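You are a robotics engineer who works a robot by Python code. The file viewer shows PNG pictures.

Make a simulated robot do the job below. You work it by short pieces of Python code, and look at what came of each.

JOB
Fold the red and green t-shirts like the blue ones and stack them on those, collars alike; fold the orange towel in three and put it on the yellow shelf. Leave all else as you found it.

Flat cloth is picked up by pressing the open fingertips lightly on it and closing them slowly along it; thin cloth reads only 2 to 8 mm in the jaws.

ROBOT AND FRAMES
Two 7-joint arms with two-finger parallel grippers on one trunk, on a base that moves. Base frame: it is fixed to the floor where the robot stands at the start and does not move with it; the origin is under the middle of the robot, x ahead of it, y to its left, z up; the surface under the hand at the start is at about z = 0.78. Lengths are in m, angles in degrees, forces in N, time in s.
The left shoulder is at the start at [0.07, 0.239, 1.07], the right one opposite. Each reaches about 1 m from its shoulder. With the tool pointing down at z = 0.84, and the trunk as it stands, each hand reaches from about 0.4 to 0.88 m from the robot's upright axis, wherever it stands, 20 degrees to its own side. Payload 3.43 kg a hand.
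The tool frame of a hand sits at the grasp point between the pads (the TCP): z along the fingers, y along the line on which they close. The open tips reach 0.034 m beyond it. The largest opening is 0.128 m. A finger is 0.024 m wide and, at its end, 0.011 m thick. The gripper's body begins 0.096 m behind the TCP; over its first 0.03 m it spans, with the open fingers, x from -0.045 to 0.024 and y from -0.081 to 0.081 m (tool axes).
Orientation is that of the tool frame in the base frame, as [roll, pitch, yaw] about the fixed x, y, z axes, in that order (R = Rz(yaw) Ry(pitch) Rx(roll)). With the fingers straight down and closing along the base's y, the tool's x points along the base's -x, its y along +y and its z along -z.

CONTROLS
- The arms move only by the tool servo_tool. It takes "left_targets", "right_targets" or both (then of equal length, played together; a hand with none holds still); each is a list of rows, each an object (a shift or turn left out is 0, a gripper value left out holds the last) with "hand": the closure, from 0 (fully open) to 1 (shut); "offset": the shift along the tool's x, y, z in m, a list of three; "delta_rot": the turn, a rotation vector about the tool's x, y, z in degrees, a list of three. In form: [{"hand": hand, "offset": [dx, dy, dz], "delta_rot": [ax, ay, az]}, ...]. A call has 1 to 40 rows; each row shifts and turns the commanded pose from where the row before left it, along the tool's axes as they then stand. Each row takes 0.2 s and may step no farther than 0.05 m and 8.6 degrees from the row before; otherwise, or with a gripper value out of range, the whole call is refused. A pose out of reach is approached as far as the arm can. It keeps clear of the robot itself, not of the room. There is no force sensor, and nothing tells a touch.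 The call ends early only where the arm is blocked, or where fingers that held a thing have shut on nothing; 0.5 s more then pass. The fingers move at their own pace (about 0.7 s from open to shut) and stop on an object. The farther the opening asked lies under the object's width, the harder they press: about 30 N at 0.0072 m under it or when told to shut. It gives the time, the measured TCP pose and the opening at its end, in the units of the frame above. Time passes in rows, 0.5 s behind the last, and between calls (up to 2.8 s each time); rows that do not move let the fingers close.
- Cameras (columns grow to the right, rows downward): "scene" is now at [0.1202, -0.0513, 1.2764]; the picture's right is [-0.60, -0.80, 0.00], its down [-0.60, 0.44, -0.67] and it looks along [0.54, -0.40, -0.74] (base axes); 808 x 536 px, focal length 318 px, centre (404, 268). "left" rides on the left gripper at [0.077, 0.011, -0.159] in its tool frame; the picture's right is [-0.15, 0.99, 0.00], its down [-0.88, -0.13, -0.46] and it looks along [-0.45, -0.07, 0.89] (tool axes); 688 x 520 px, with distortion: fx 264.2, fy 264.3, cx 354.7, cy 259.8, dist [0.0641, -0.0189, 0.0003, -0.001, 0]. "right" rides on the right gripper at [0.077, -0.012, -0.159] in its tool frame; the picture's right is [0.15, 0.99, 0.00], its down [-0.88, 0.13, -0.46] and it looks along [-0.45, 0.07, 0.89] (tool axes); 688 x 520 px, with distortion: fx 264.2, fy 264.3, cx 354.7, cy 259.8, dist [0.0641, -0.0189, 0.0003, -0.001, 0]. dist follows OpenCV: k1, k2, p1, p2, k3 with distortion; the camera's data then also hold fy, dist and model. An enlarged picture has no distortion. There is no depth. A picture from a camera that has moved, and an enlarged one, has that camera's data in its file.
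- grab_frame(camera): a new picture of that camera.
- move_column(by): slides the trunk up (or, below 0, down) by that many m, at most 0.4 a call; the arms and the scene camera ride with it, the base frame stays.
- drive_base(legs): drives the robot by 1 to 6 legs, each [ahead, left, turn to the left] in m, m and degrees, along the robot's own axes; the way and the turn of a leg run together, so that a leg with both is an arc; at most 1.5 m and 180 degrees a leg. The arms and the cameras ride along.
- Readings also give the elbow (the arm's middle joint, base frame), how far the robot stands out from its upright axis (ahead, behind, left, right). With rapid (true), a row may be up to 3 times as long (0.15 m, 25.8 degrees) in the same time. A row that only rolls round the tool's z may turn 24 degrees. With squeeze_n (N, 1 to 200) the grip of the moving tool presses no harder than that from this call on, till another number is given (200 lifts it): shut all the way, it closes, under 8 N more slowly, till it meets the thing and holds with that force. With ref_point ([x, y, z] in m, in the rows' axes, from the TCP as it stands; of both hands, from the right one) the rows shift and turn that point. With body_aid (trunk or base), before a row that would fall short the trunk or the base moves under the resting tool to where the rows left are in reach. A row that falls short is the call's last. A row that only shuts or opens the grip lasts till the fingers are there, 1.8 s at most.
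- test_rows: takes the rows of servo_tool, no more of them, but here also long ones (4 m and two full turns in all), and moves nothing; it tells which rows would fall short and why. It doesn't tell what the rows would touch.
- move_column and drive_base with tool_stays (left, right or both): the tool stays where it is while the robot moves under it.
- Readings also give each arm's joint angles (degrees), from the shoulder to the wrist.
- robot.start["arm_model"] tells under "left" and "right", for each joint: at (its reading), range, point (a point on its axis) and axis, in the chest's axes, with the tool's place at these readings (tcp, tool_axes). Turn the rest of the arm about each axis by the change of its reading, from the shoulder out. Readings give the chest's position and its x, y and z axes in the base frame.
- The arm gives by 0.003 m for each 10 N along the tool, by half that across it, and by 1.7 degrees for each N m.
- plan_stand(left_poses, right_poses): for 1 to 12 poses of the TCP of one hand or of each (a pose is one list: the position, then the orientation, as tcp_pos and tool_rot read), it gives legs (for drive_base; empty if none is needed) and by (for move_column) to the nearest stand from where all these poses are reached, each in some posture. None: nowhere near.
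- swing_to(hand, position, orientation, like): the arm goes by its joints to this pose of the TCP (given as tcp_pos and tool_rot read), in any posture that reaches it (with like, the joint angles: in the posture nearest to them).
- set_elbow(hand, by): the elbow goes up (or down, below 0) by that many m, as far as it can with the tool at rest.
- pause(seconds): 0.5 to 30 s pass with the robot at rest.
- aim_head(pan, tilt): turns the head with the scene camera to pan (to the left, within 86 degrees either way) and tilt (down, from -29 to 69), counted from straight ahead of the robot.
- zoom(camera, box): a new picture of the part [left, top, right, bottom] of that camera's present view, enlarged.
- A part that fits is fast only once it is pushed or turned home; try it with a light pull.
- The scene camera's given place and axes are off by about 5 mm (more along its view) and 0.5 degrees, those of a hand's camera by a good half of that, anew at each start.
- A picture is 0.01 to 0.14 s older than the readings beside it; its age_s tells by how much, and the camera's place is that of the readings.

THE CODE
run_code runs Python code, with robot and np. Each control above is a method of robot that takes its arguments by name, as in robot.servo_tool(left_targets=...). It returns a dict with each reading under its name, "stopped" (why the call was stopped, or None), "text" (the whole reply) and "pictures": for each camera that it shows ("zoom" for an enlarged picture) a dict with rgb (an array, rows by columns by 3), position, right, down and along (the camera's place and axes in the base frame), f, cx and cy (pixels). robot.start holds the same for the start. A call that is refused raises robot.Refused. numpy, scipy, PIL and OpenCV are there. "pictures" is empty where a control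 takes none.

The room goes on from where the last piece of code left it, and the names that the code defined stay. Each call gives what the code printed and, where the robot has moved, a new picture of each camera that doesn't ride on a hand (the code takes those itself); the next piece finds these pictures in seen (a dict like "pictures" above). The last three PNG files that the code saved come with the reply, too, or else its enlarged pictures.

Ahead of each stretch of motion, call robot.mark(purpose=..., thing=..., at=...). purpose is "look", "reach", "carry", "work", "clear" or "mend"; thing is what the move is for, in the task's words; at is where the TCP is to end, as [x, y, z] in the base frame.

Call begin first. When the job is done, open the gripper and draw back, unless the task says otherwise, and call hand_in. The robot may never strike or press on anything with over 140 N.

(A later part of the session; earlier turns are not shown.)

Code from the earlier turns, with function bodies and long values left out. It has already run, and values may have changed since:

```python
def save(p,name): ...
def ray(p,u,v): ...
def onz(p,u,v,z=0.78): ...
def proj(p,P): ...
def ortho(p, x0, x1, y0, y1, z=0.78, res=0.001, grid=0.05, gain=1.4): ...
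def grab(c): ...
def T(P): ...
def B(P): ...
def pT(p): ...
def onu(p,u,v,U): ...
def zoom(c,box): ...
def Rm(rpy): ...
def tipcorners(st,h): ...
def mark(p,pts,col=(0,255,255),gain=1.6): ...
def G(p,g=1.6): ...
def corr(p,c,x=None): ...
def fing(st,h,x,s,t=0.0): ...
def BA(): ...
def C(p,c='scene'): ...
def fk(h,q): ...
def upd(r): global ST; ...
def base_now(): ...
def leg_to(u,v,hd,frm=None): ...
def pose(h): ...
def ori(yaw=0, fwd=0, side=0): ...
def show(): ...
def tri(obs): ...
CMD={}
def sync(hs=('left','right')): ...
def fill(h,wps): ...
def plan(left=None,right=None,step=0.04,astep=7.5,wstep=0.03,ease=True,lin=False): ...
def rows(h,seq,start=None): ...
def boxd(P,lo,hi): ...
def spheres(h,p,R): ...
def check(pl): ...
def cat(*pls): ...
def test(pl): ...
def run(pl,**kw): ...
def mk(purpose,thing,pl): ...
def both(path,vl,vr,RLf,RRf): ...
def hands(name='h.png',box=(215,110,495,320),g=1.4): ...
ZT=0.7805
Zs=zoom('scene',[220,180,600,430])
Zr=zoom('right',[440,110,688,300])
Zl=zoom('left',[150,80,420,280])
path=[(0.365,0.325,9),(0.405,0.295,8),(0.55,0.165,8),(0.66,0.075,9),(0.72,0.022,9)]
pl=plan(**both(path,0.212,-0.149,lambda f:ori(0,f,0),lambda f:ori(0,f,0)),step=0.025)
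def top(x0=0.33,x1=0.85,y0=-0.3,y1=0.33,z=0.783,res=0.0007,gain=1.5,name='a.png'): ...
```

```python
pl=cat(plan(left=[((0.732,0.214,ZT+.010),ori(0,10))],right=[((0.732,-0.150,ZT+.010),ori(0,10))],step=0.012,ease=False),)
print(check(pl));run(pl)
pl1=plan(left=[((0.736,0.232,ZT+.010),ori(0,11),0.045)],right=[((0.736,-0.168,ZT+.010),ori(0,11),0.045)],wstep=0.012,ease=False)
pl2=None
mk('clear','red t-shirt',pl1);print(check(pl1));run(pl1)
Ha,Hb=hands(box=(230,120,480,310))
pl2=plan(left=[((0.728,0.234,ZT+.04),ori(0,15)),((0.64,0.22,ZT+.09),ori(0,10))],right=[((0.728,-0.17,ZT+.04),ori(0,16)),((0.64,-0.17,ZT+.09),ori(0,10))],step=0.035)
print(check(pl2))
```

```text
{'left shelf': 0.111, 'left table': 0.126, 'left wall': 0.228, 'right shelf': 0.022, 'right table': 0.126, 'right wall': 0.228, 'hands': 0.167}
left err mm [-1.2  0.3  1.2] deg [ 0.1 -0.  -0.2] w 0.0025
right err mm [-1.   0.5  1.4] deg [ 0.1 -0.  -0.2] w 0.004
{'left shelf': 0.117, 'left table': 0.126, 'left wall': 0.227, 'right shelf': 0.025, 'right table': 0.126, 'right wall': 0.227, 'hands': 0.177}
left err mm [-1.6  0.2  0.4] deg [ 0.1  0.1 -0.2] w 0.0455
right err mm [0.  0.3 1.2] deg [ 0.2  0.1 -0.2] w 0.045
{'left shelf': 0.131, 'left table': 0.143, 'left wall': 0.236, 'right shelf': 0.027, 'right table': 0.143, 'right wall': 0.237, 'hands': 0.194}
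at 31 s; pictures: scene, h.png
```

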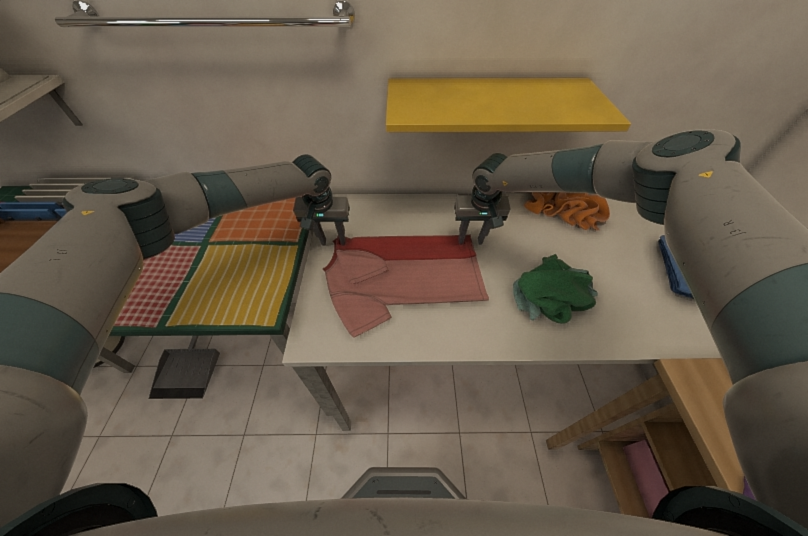

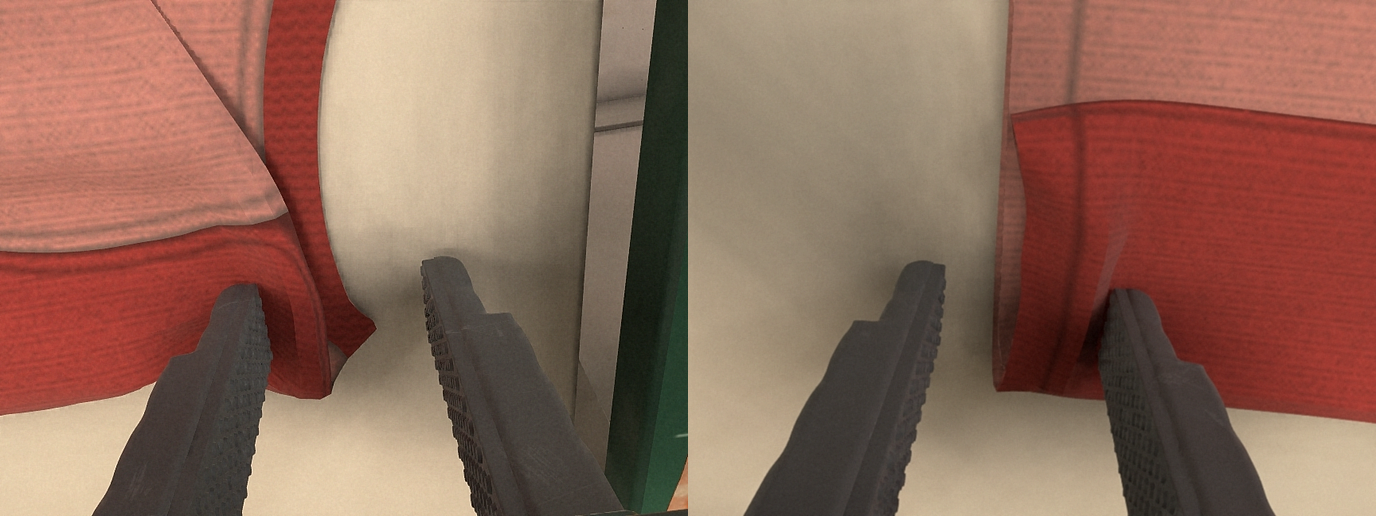

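```python
pl2=plan(left=[((0.728,0.234,ZT+.04),ori(0,15)),((0.60,0.20,ZT+.09),ori(-45,8)),((0.46,0.16,ZT+.09),ori(-90,0),0.05)],
         right=[((0.728,-0.17,ZT+.04),ori(0,16)),((0.63,-0.17,ZT+.09),ori(-45,10)),((0.55,-0.17,ZT+.09),ori(-90,0),0.05)],step=0.04)
test(pl2)
mk('reach','red t-shirt',pl2);run(pl2);show();Z=top()
save(np.hstack([ortho(C(grab(h),h),0.36,0.82,-0.25,0.3,0.783,0.0008) for h in('left','right')]),'h.png')
```

```text
15 rows {'left shelf': 0.131, 'left table': 0.145, 'left wall': 0.237, 'right shelf': 0.027, 'right table': 0.144, 'right wall': 0.239, 'hands': 0.168}
every row is in reach
left err mm [-1.8  0.8  1.5] deg [ 0.1 -0.  -0.1] w 0.0485
right err mm [-0.8  0.1  1.4] deg [-0.1 -0.1 -0.2] w 0.048
t 34.4 base [-0.043   0.0333 -0.6   ] chest z 1.2693 head [0.0, 49.9]
left tcp [0.4582 0.1607 0.906 ] tip [0.4582 0.1608 0.872 ] z [ 0.  0. -1.] x [0. 1. 0.] w 0.0485 q [86.9, 34.1, -107.3, 118.8, 78.0, -74.7, -2.9] elb [0.41 0.48 1.24]
right tcp [ 0.5491 -0.1699  0.9059] tip [ 0.5492 -0.1699  0.8719] z [ 0. -0. -1.] x [ 0.  1. -0.] w 0.048 q [98.1, 33.9, -122.2, 103.0, -89.8, 61.5, -23.2] elb [ 0.4  -0.43  1.3 ]
at 34 s; pictures: scene, a.png, h.png
```

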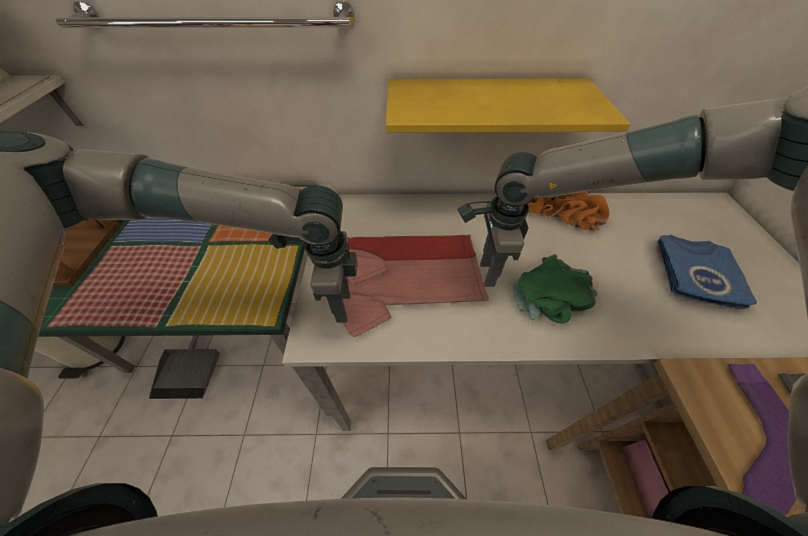

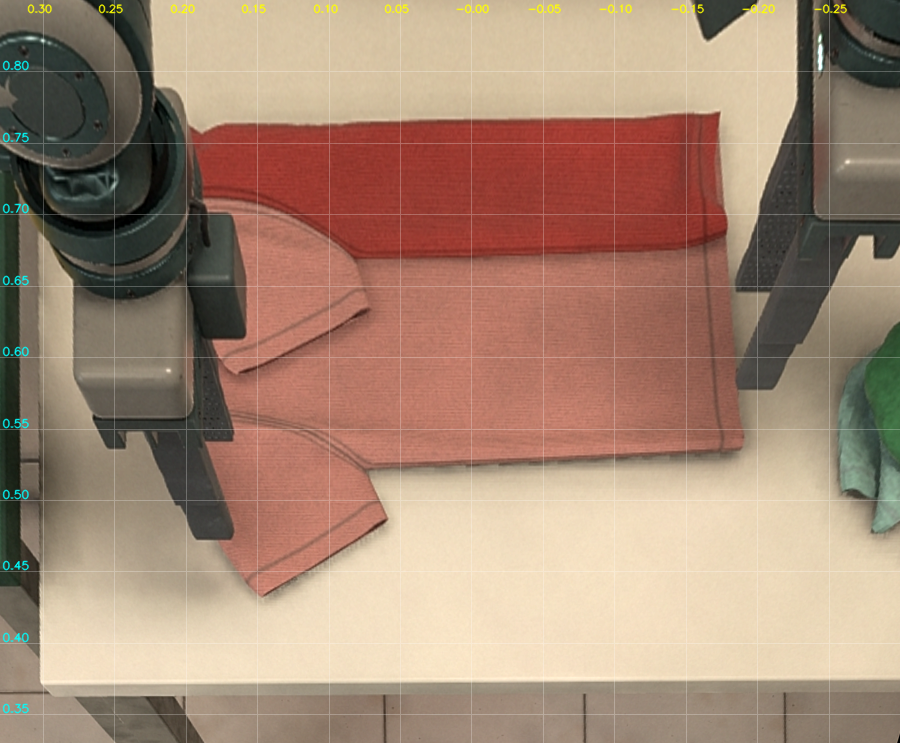

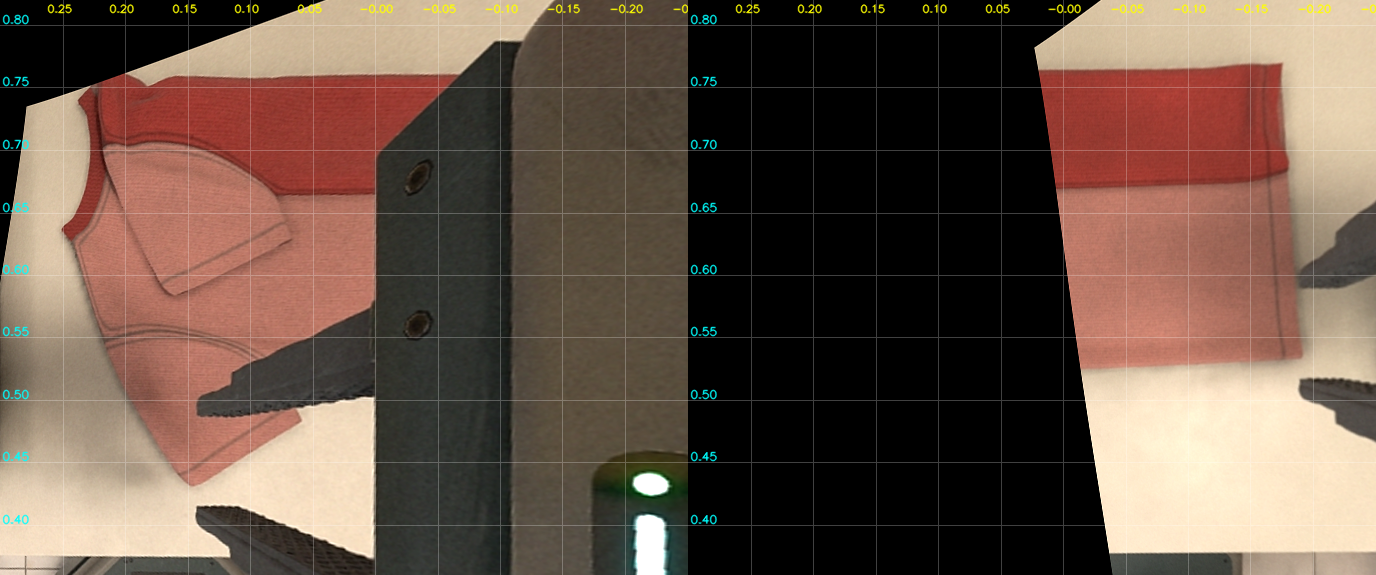

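```python
def scoop(spec,w=0.048,zend=None,thing='red t-shirt',above=0.03):
    # spec: hand -> (point under the inner finger [u,v], inward unit direction [du,dv], R, tip z)
    a={};b={};c={}
    for h,(p,d,R,z) in spec.items():
        p=np.array(p,float);d=np.array(d,float);d/=np.linalg.norm(d);c0=p-d*w/2;c1=p-d*0.003
        a[h]=[((*c0,z+above),R,w),((*c0,z+0.006),)];b[h]=[((*c0,z),)];c[h]=[((*c1,z-0.0005 if zend is None else zend),None,0.0)]
    return a,b,c
def doscoop(spec,thing,w=0.048,**kw):
    a,b,c=scoop(spec,w,**kw);keep={h:list(v) for h,v in CMD.items()};pls=[]
    for wp,k in((a,dict(step=0.035)),(b,dict(step=0.006,ease=False)),(c,dict(wstep=0.0065,ease=False))):
        p=plan(**wp,**k);pls.append(p)
        for h in p: CMD[h]=list(p[h][-1])
    CMD.update(keep);pl=cat(*pls)
    for h in pl: pl[h].append(pl[h][-1])
    print(check(pl));mk('reach',thing,pl);return run(pl)
doscoop({'left':((0.467,0.143),(1,0),ori(-90,2),0.779),'right':((0.562,-0.168),(1,0),ori(-90,2),0.779)},'red t-shirt')
Ha,Hb=hands(box=(250,130,460,290))
```

```text
{'left shelf': 0.225, 'left table': 0.112, 'left wall': 0.424, 'right shelf': 0.135, 'right table': 0.112, 'right wall': 0.329, 'hands': 0.149}
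left err mm [-2.5  0.1  3.3] deg [-0.1 -0.2 -0.2] w 0.0025
right err mm [-1.9  0.9  3.4] deg [-0.2 -0.2 -0.2] w 0.0032
at 37 s; pictures: scene, h.png
```

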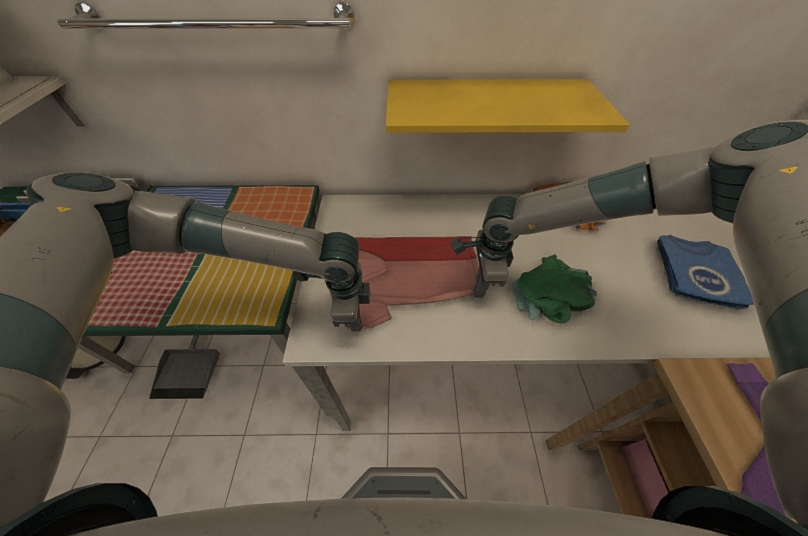

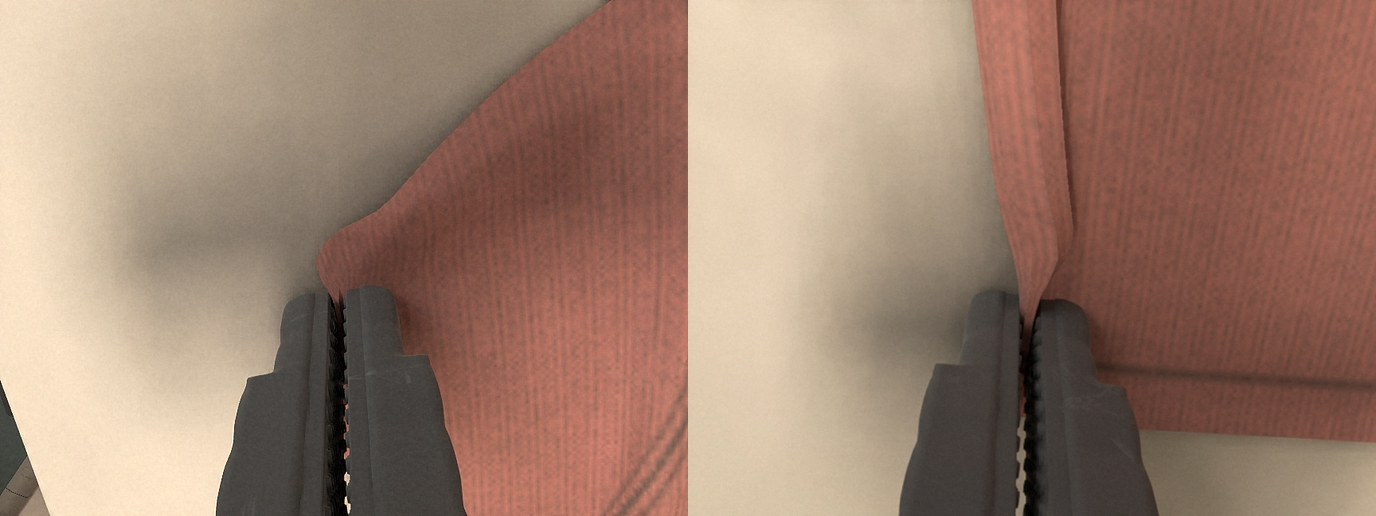

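```python
def arc(p0,p1,H,hend,Rf,n=8,z0=None):
    p0=np.array(p0,float);p1=np.array(p1,float);out=[]
    for t in np.linspace(0,1,n+1)[1:]:
        s=(1-np.cos(np.pi*t))/2;p=p0+(p1-p0)*s
        out.append(((p[0],p[1],ZT+H*np.sin(np.pi*t)+hend*s),Rf(t)))
    return out
pl=plan(left=arc((0.464,0.143),(0.700,0.152),0.102,0.018,lambda t:ori(-90,2+10*np.sin(np.pi*t)-4*t)),
        right=arc((0.559,-0.168),(0.629,-0.165),0.032,0.016,lambda t:ori(-90,2-10*t)),step=0.025)
test(pl);mk('work','red t-shirt',pl);run(pl);show()
Z=top();Ha,Hb=hands(box=(150,60,560,360))
```

```text
15 rows {'left shelf': 0.045, 'left table': 0.125, 'left wall': 0.178, 'right shelf': 0.032, 'right table': 0.118, 'right wall': 0.233, 'hands': 0.145}
every row is in reach
left err mm [-1.9  0.5  0.8] deg [ 0.1 -0.2 -0.2] w 0.0025
right err mm [-0.7  0.3  1.4] deg [-0.3 -0.4 -0.2] w 0.0032
t 41.0 base [-0.043   0.0333 -0.6   ] chest z 1.2688 head [0.0, 49.9]
left tcp [0.6992 0.1524 0.8333] tip [0.6981 0.1525 0.7993] z [-0.03  0.   -1.  ] x [0. 1. 0.] w 0.0025 q [79.1, 14.9, -102.9, 56.2, 90.8, -72.3, -47.5] elb [0.45 0.35 1.18]
right tcp [ 0.6328 -0.1645  0.8316] tip [ 0.6283 -0.1647  0.7979] z [-0.13 -0.   -0.99] x [ 0.    1.   -0.01] w 0.0032 q [86.7, 23.0, -118.7, 70.8, -76.9, 66.1, -46.2] elb [ 0.43 -0.35  1.23]
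at 41 s; pictures: scene, a.png, h.png
```

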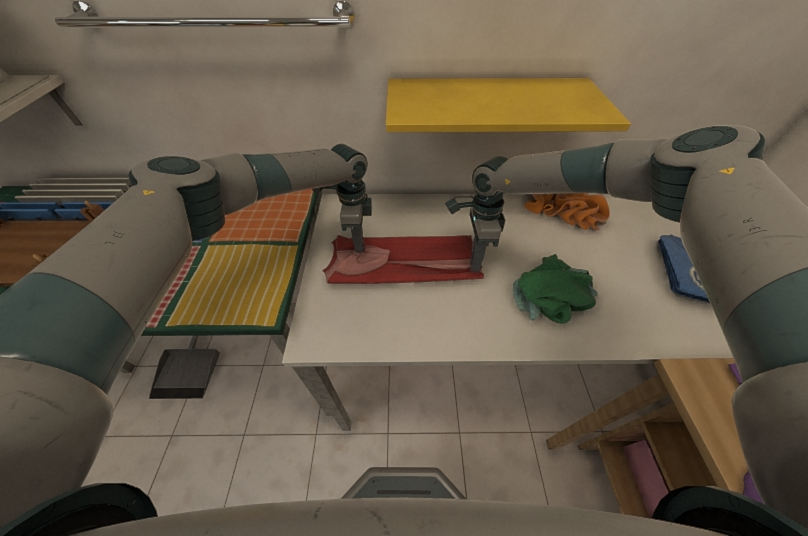

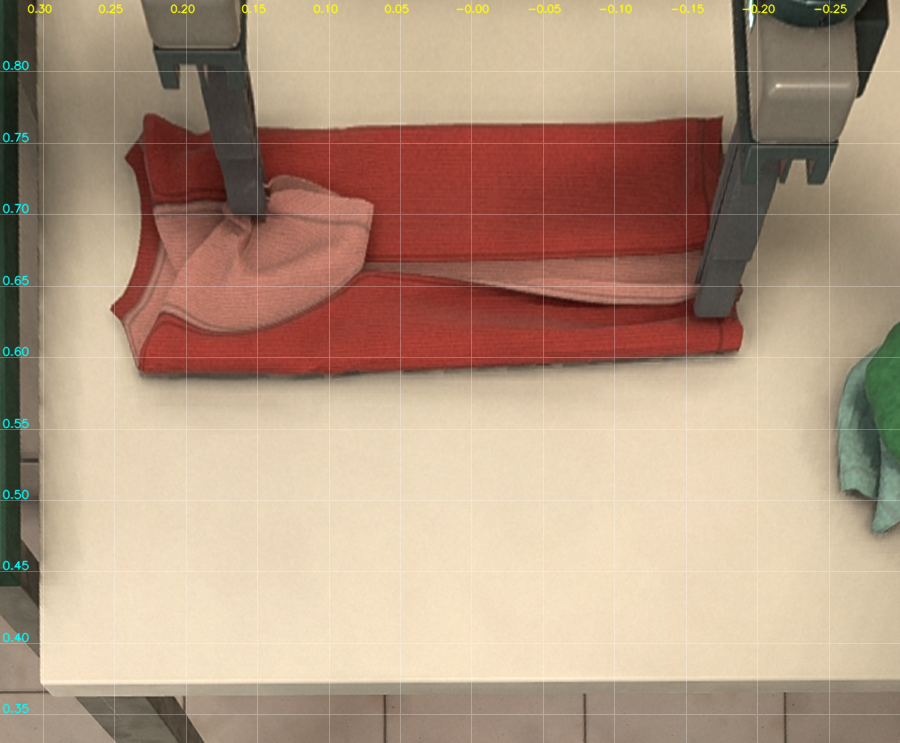

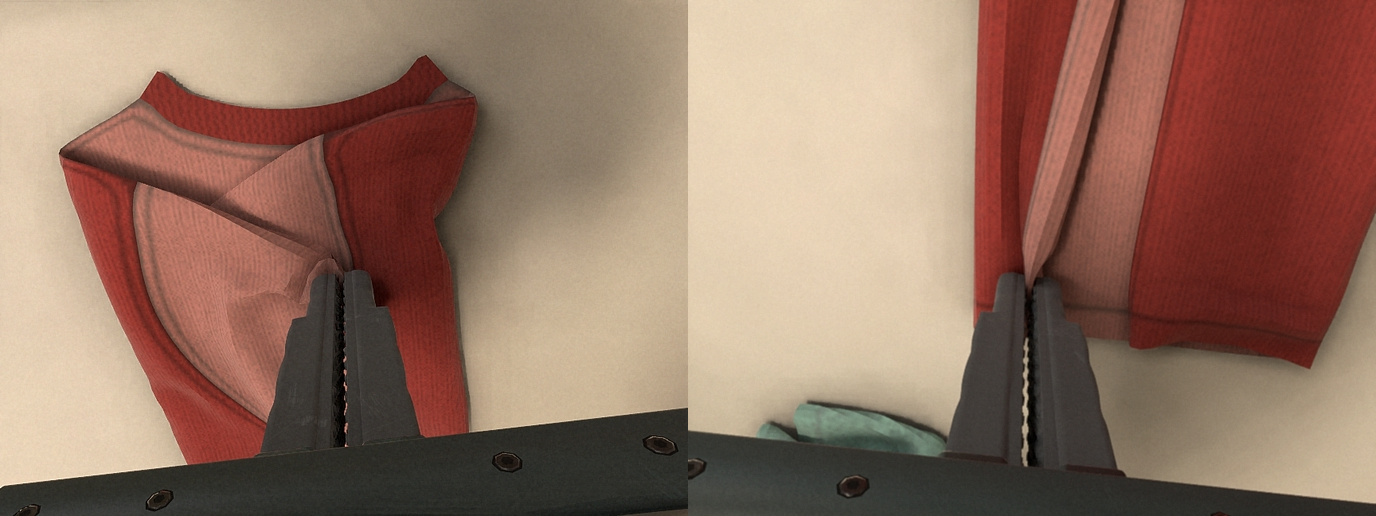

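```python
p1=plan(left=[((0.697,0.152,ZT+.015),)],right=[((0.619,-0.165,ZT+.012),)],step=0.012,ease=False)
run(p1)
p2=plan(left=[((0.719,0.152,ZT+.015),ori(-90,3),0.05)],right=[((0.643,-0.165,ZT+.012),ori(-90,-3),0.05)],wstep=0.017,ease=False)
mk('clear','red t-shirt',p2);print(check(p2));run(p2)
Ha,Hb=hands(box=(150,60,560,360));Z=top()
```

```text
left err mm [-1.2 -0.1  0.5] deg [ 0.1 -0.2 -0.2] w 0.0025
right err mm [-1.   0.6  0.6] deg [-0.  -0.  -0.2] w 0.0032
{'left shelf': 0.05, 'left table': 0.128, 'left wall': 0.172, 'right shelf': 0.041, 'right table': 0.121, 'right wall': 0.232, 'hands': 0.154}
left err mm [-1.8  0.3  0.6] deg [ 0.1  0.1 -0.2] w 0.0505
right err mm [-0.7  0.2  0.6] deg [-0.  -0.  -0.2] w 0.0503
at 44 s; pictures: scene, h.png, a.png
```

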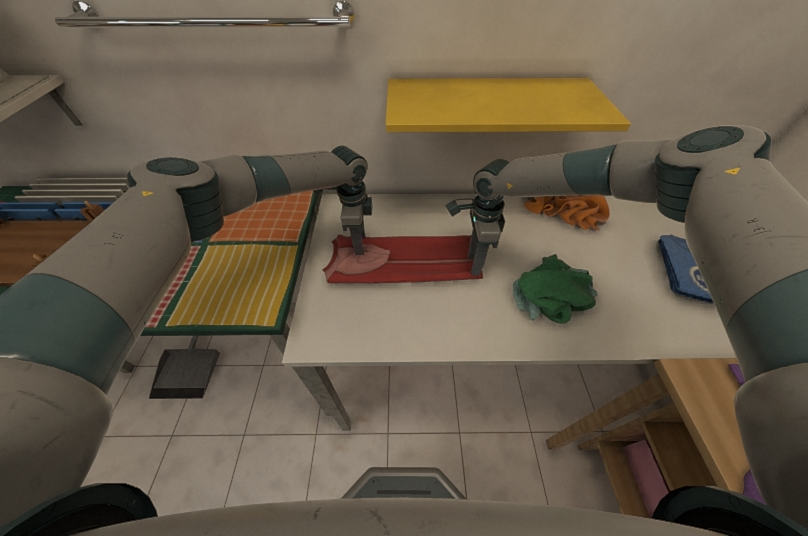

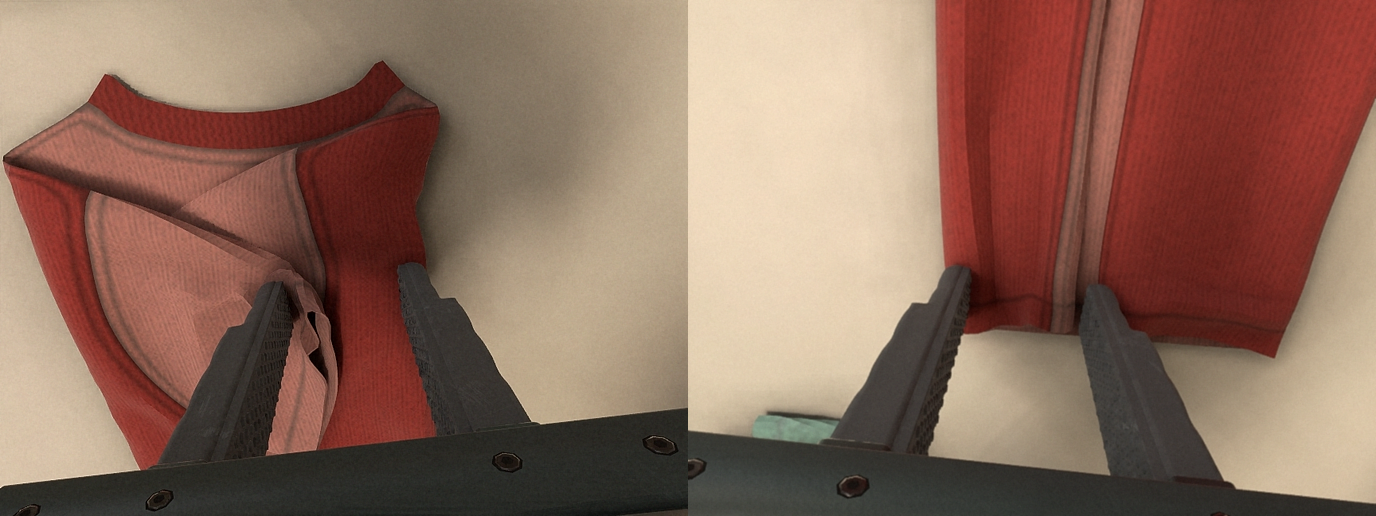

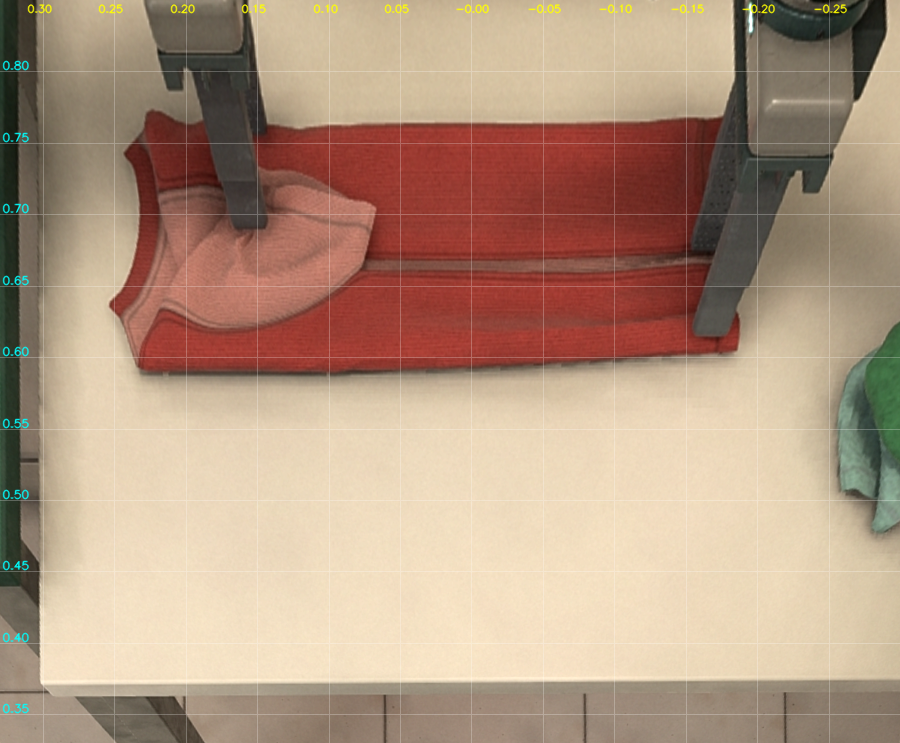

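```python
pl=plan(left=[((0.735,0.150,ZT+.03),ori(-90,8)),((0.72,0.13,ZT+.075),ori(-80,13)),((0.675,0.0,ZT+.10),ori(-40,10)),((0.667,-0.172,ZT+.07),ori(0,7,4),0.054)],
        right=[((0.643,-0.165,ZT+.035),ori(-90,3)),((0.61,-0.19,ZT+.09),ori(-100,5)),((0.53,-0.33,ZT+.16),ori(-140,5)),((0.48,-0.40,ZT+.18),ori(-180,5),0.07)],step=0.04)
test(pl);mk('reach','red t-shirt',pl);run(pl);show();Z=top()
save(np.hstack([ortho(C(grab(h),h),0.5,0.82,-0.25,0.3,0.785,0.0006) for h in('left',)]),'h.png')
```

```text
15 rows {'left shelf': 0.039, 'left table': 0.133, 'left wall': 0.168, 'right shelf': 0.05, 'right table': 0.142, 'right wall': 0.242, 'hands': 0.13}
left hand would fall short: row 15 (row 15: joint 2 at its end (1 is at the shoulder); short by 0.013 m and 2.0 degrees; no clear posture reaches the last pose from here; it does with the base 0.071 m ahead and -0.071 to the left; with body_aid the robot looks for a place from which the rows are in reach)
left err mm [-2.6 13.1  3.7] deg [ 0.1 -0.2 -2.5] w 0.0535
right err mm [-1.7  0.8  0.4] deg [ 0.1 -0.1  0.2] w 0.0683
t 48.6 base [-0.043   0.0333 -0.6   ] chest z 1.2699 head [0.0, 49.9]
left tcp [ 0.66   -0.1611  0.8878] tip [ 0.6644 -0.1589  0.8542] z [ 0.13  0.06 -0.99] x [-0.99  0.05 -0.13] w 0.0535 q [76.1, -21.8, -89.4, 31.1, 70.0, -80.6, 52.7] elb [0.4  0.08 1.18]
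right tcp [ 0.4753 -0.3992  0.9948] tip [ 0.4783 -0.3992  0.9609] z [ 0.09  0.   -1.  ] x [1.   0.   0.09] w 0.0683 q [111.2, 69.5, -122.6, 116.8, -93.1, 71.8, 45.4] elb [ 0.19 -0.6   1.32]
at 49 s; pictures: scene, a.png, h.png
```

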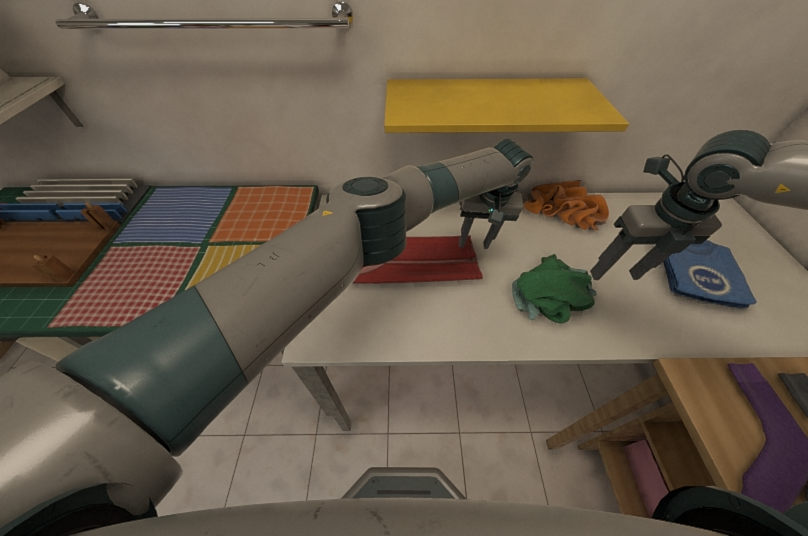

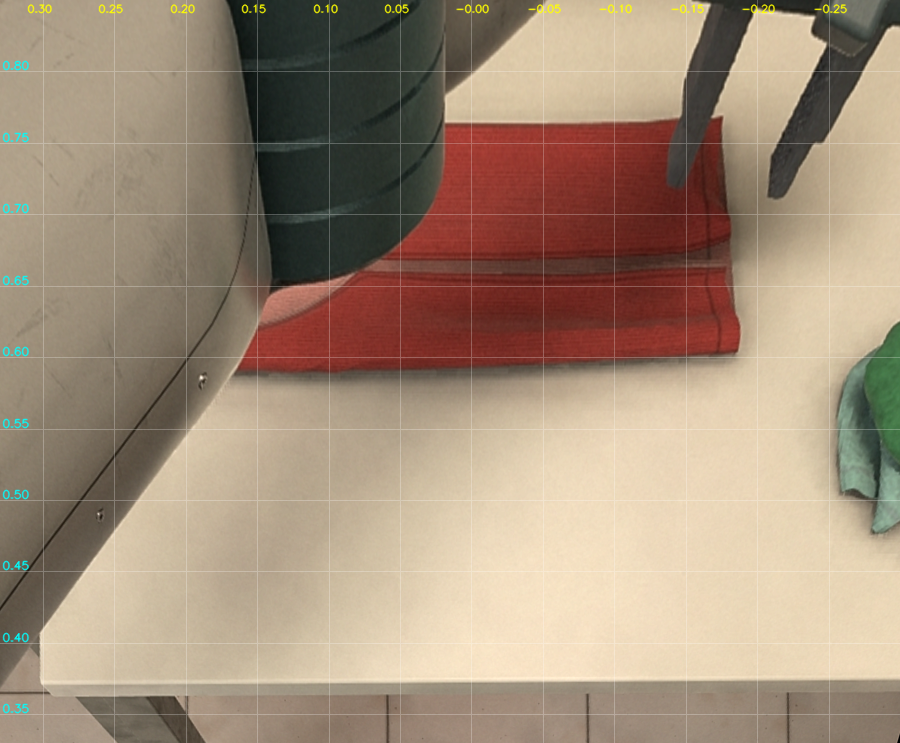

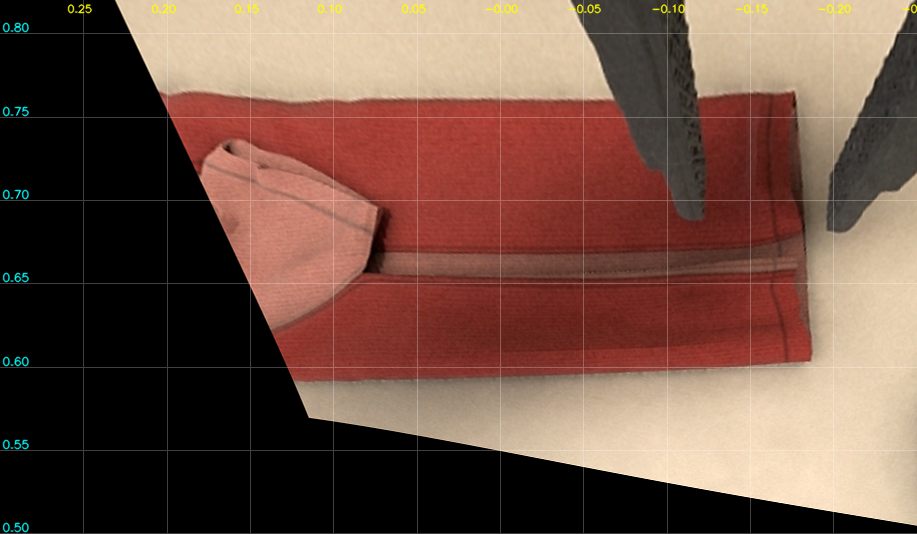

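```python
def test(pl,quiet=False):
    n=len(next(iter(pl.values())));k=int(np.ceil(n/40))
    a={h+'_targets':rows(h,s[::-1][::k][::-1]) for h,s in pl.items()}
    t=robot.test_rows(**a)['text'];c=check(pl);ok=t.startswith('every row') and min(c.values())>0.008
    if not quiet or not ok: print(n,'rows',c,t)
    return ok
def go(purpose,thing,pl,**kw):
    if not test(pl): raise RuntimeError('not run')
    mk(purpose,thing,pl);return run(pl,**kw)
def drive(u,v,hd,stays=None):
    kw={'tool_stays':stays} if stays else {}
    r=upd(robot.drive_base(legs=[leg_to(u,v,hd)],**kw));sync();print('base',base_now());return r
drive(0.005,-0.09,0,'left');show()
```

```text
base [ 0.0096 -0.0932 -0.2   ]
t 52.0 base [ 0.0096 -0.0932 -0.2   ] chest z 1.2704 head [0.0, 49.9]
left tcp [ 0.657  -0.1607  0.8884] tip [ 0.6615 -0.1585  0.8548] z [ 0.13  0.06 -0.99] x [-0.99  0.05 -0.13] w 0.0535 q [75.5, 2.8, -90.8, 74.9, 67.8, -86.1, 70.8] elb [0.49 0.14 1.16]
right tcp [ 0.5262 -0.5173  0.9949] tip [ 0.5292 -0.5172  0.961 ] z [ 0.09  0.   -1.  ] x [1.   0.01 0.09] w 0.0683 q [111.1, 69.5, -122.6, 116.7, -93.1, 71.7, 45.3] elb [ 0.25 -0.72  1.32]
at 52 s; pictures: scene
```

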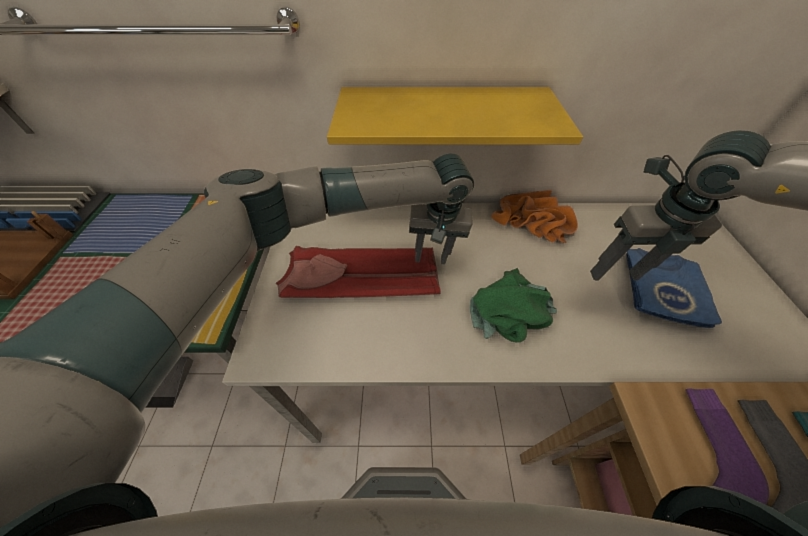

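```python
Z=top(0.53,0.82,-0.25,0.30,z=0.785,res=0.0005)
Hl=C(zoom('left',[200,100,560,370]),'left');save(G(Hl,1.5),'h.png')
save(ortho(Hl,0.57,0.79,-0.24,-0.04,0.785,0.0003,grid=0.02),'b.png')
```

```text
at 52 s; pictures: a.png, h.png, b.png
```

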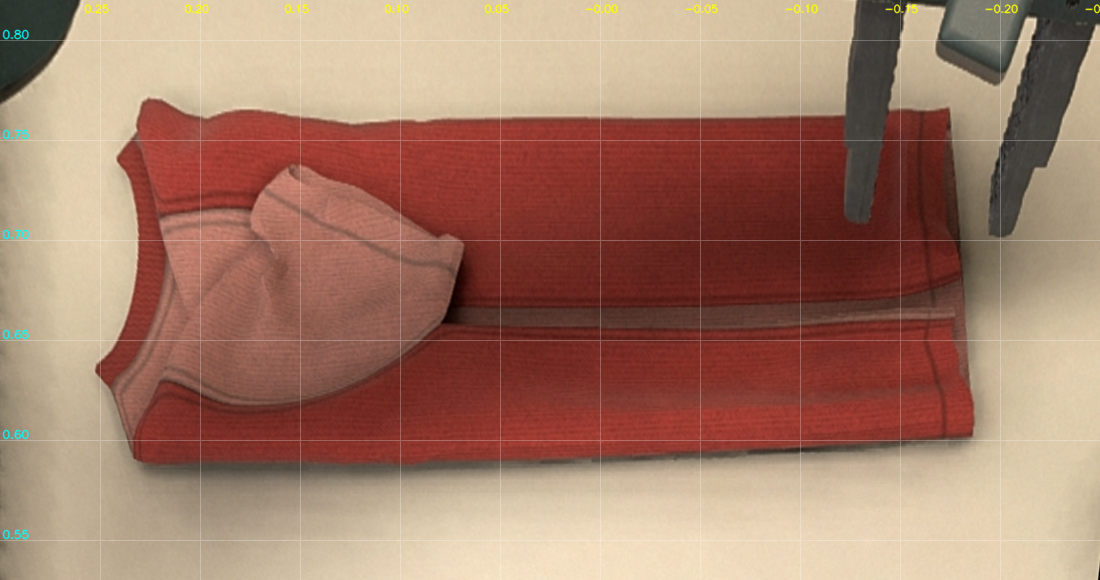

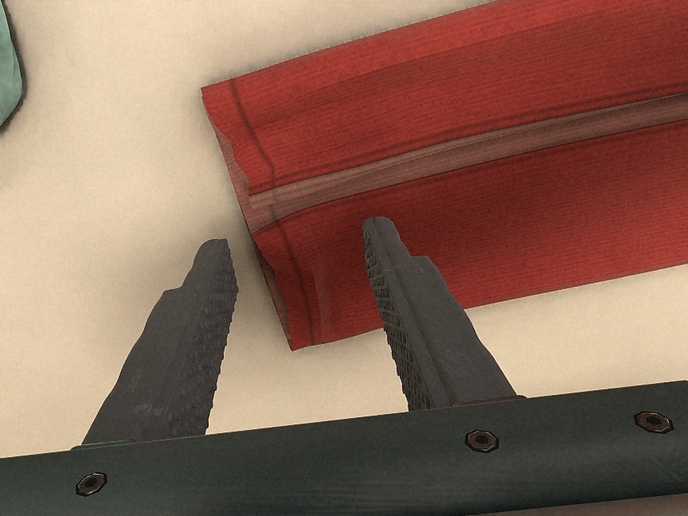

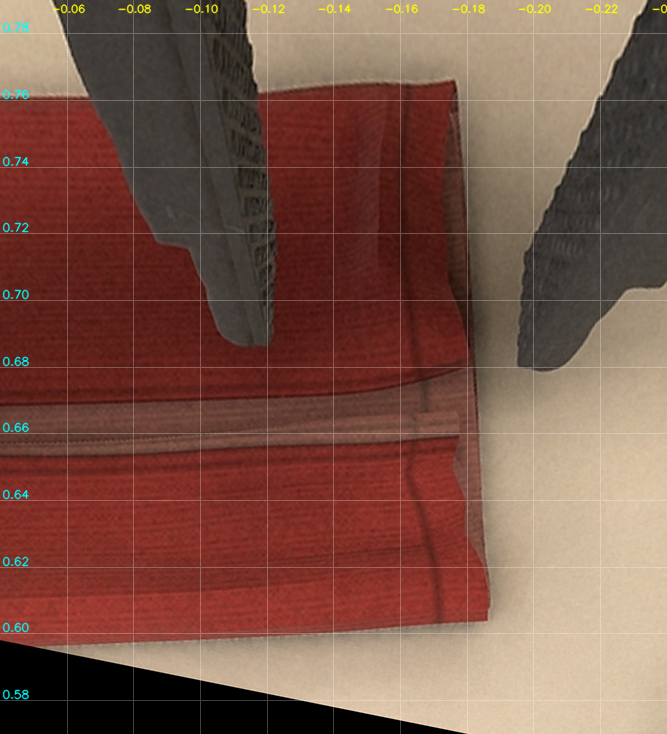

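```python
def doscoop(spec,thing,w=0.048,**kw):
    a,b,c=scoop(spec,w,**kw);keep={h:list(v) for h,v in CMD.items()};pls=[]
    for wp,k in((a,dict(step=0.035)),(b,dict(step=0.006,ease=False)),(c,dict(wstep=0.0065,ease=False))):
        p=plan(**wp,**k);pls.append(p)
        for h in p: CMD[h]=list(p[h][-1])
    CMD.update(keep);pl=cat(*pls)
    for h in pl: pl[h].append(pl[h][-1])
    return go('reach',thing,pl)
doscoop({'left':((0.669,-0.143),(0,1),ori(0,6,4),0.7825)},'red t-shirt',w=0.054,zend=0.7812)
save(G(zoom('left',[230,110,480,300]),1.6),'h.png');Z=top(0.53,0.82,-0.25,0.30,z=0.785,res=0.0005)
```

```text
14 rows {'left shelf': 0.048, 'left table': 0.113, 'left wall': 0.28, 'hands': 0.207} every row is in reach
left err mm [ 0.6 -1.3  2.8] deg [-0.   0.1 -0.2] w 0.0073
at 55 s; pictures: scene, h.png, a.png
```

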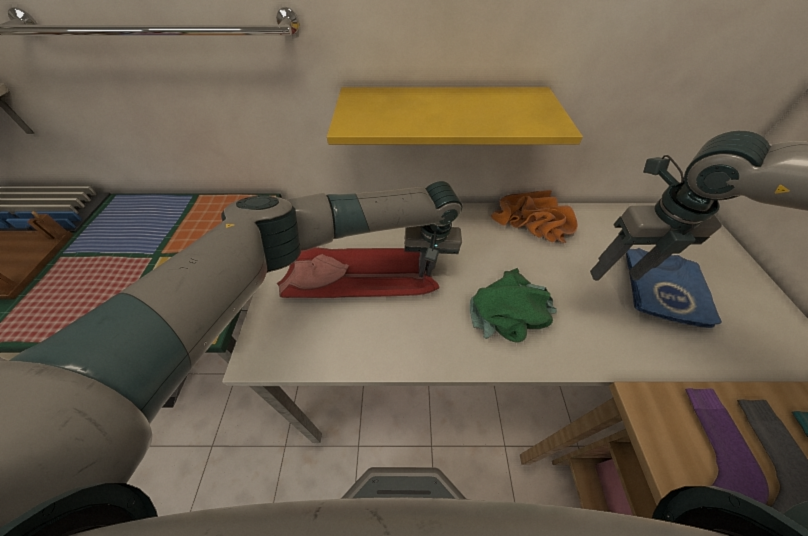

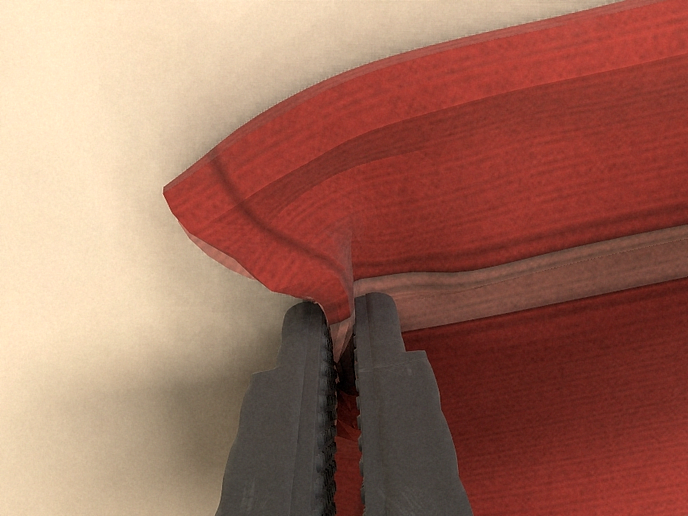

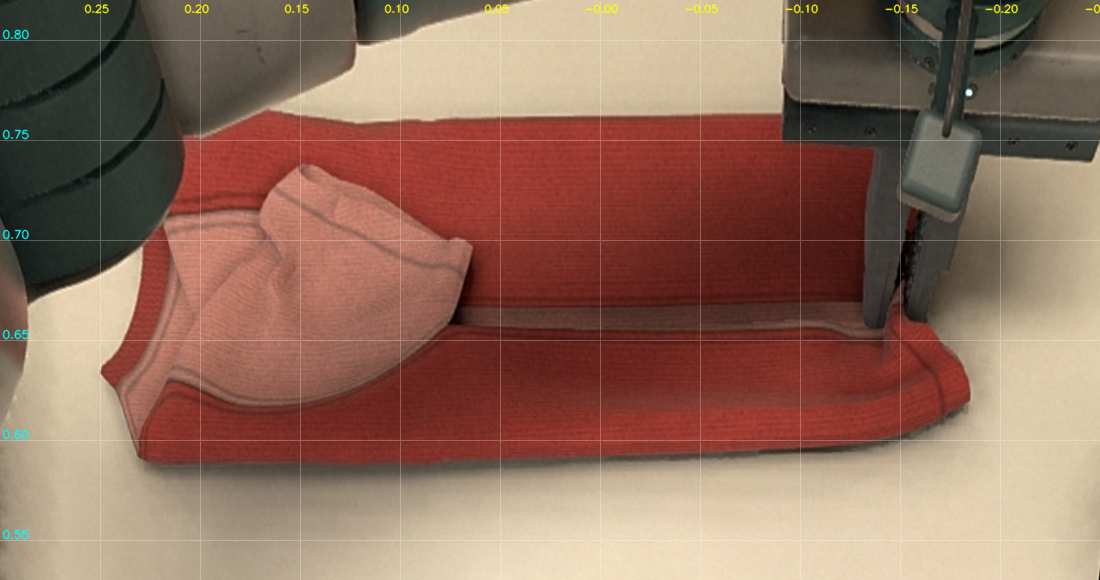

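```python
A=arc((0.669,-0.146),(0.661,0.190),0.145,0.028,lambda t:ori(0,6+2*np.sin(np.pi*t),4-40*t**1.3),n=12)
pl=plan(left=A[:8],step=0.03)
go('work','red t-shirt',pl)
save(G(zoom('left',[130,60,580,380]),1.6),'h.png');save(G(zoom('scene',[250,170,460,310]),1.8),'a.png')
```

```text
13 rows {'left shelf': 0.044, 'left table': 0.129, 'left wall': 0.281, 'hands': 0.234} every row is in reach
left err mm [ 1.7 -0.4 -0.8] deg [0.3 0.3 0. ] w 0.0067
at 59 s; pictures: scene, h.png, a.png
```

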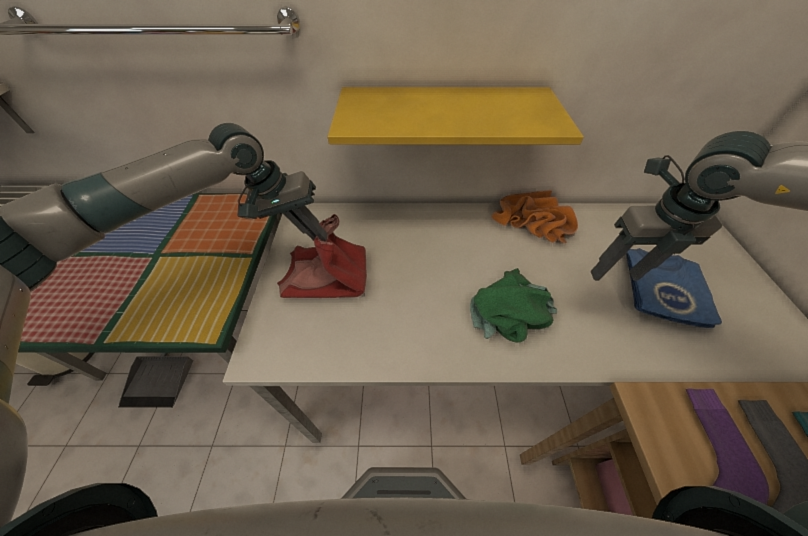

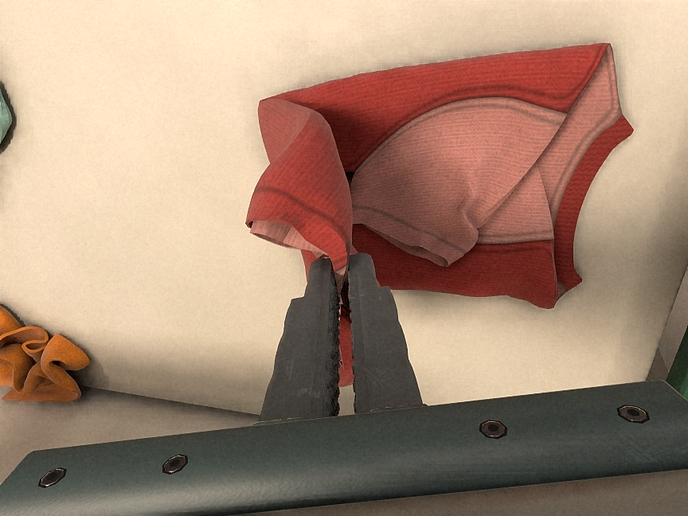

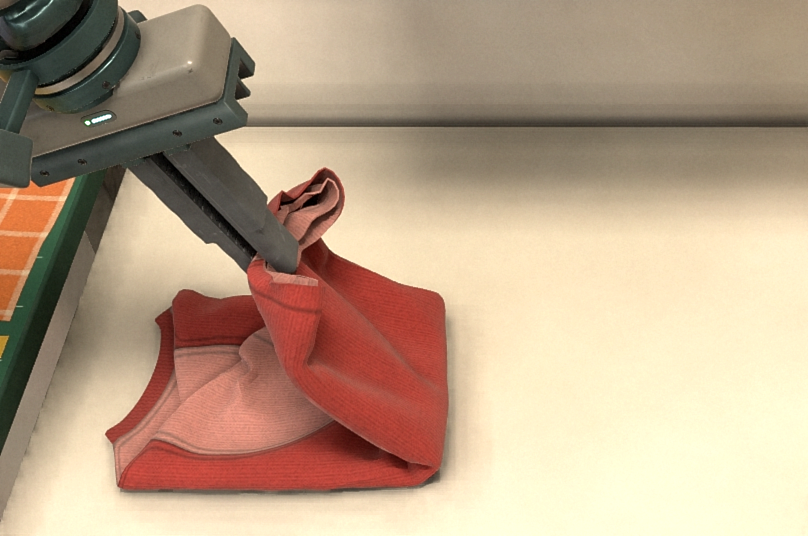

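```python
pl=plan(left=A[8:],step=0.025)
go('work','red t-shirt',pl)
save(G(zoom('left',[130,60,580,380]),1.6),'h.png');save(G(zoom('scene',[250,200,410,310]),1.8),'b.png');Z=top(0.53,0.82,-0.05,0.32,z=0.79,res=0.0004)
```

```text
8 rows {'left shelf': 0.067, 'left table': 0.083, 'left wall': 0.288, 'hands': 0.516} every row is in reach
left err mm [ 2.  -0.6 -1.1] deg [ 0.2 -0.1  0.1] w 0.0065
at 62 s; pictures: scene, h.png, b.png, a.png
```

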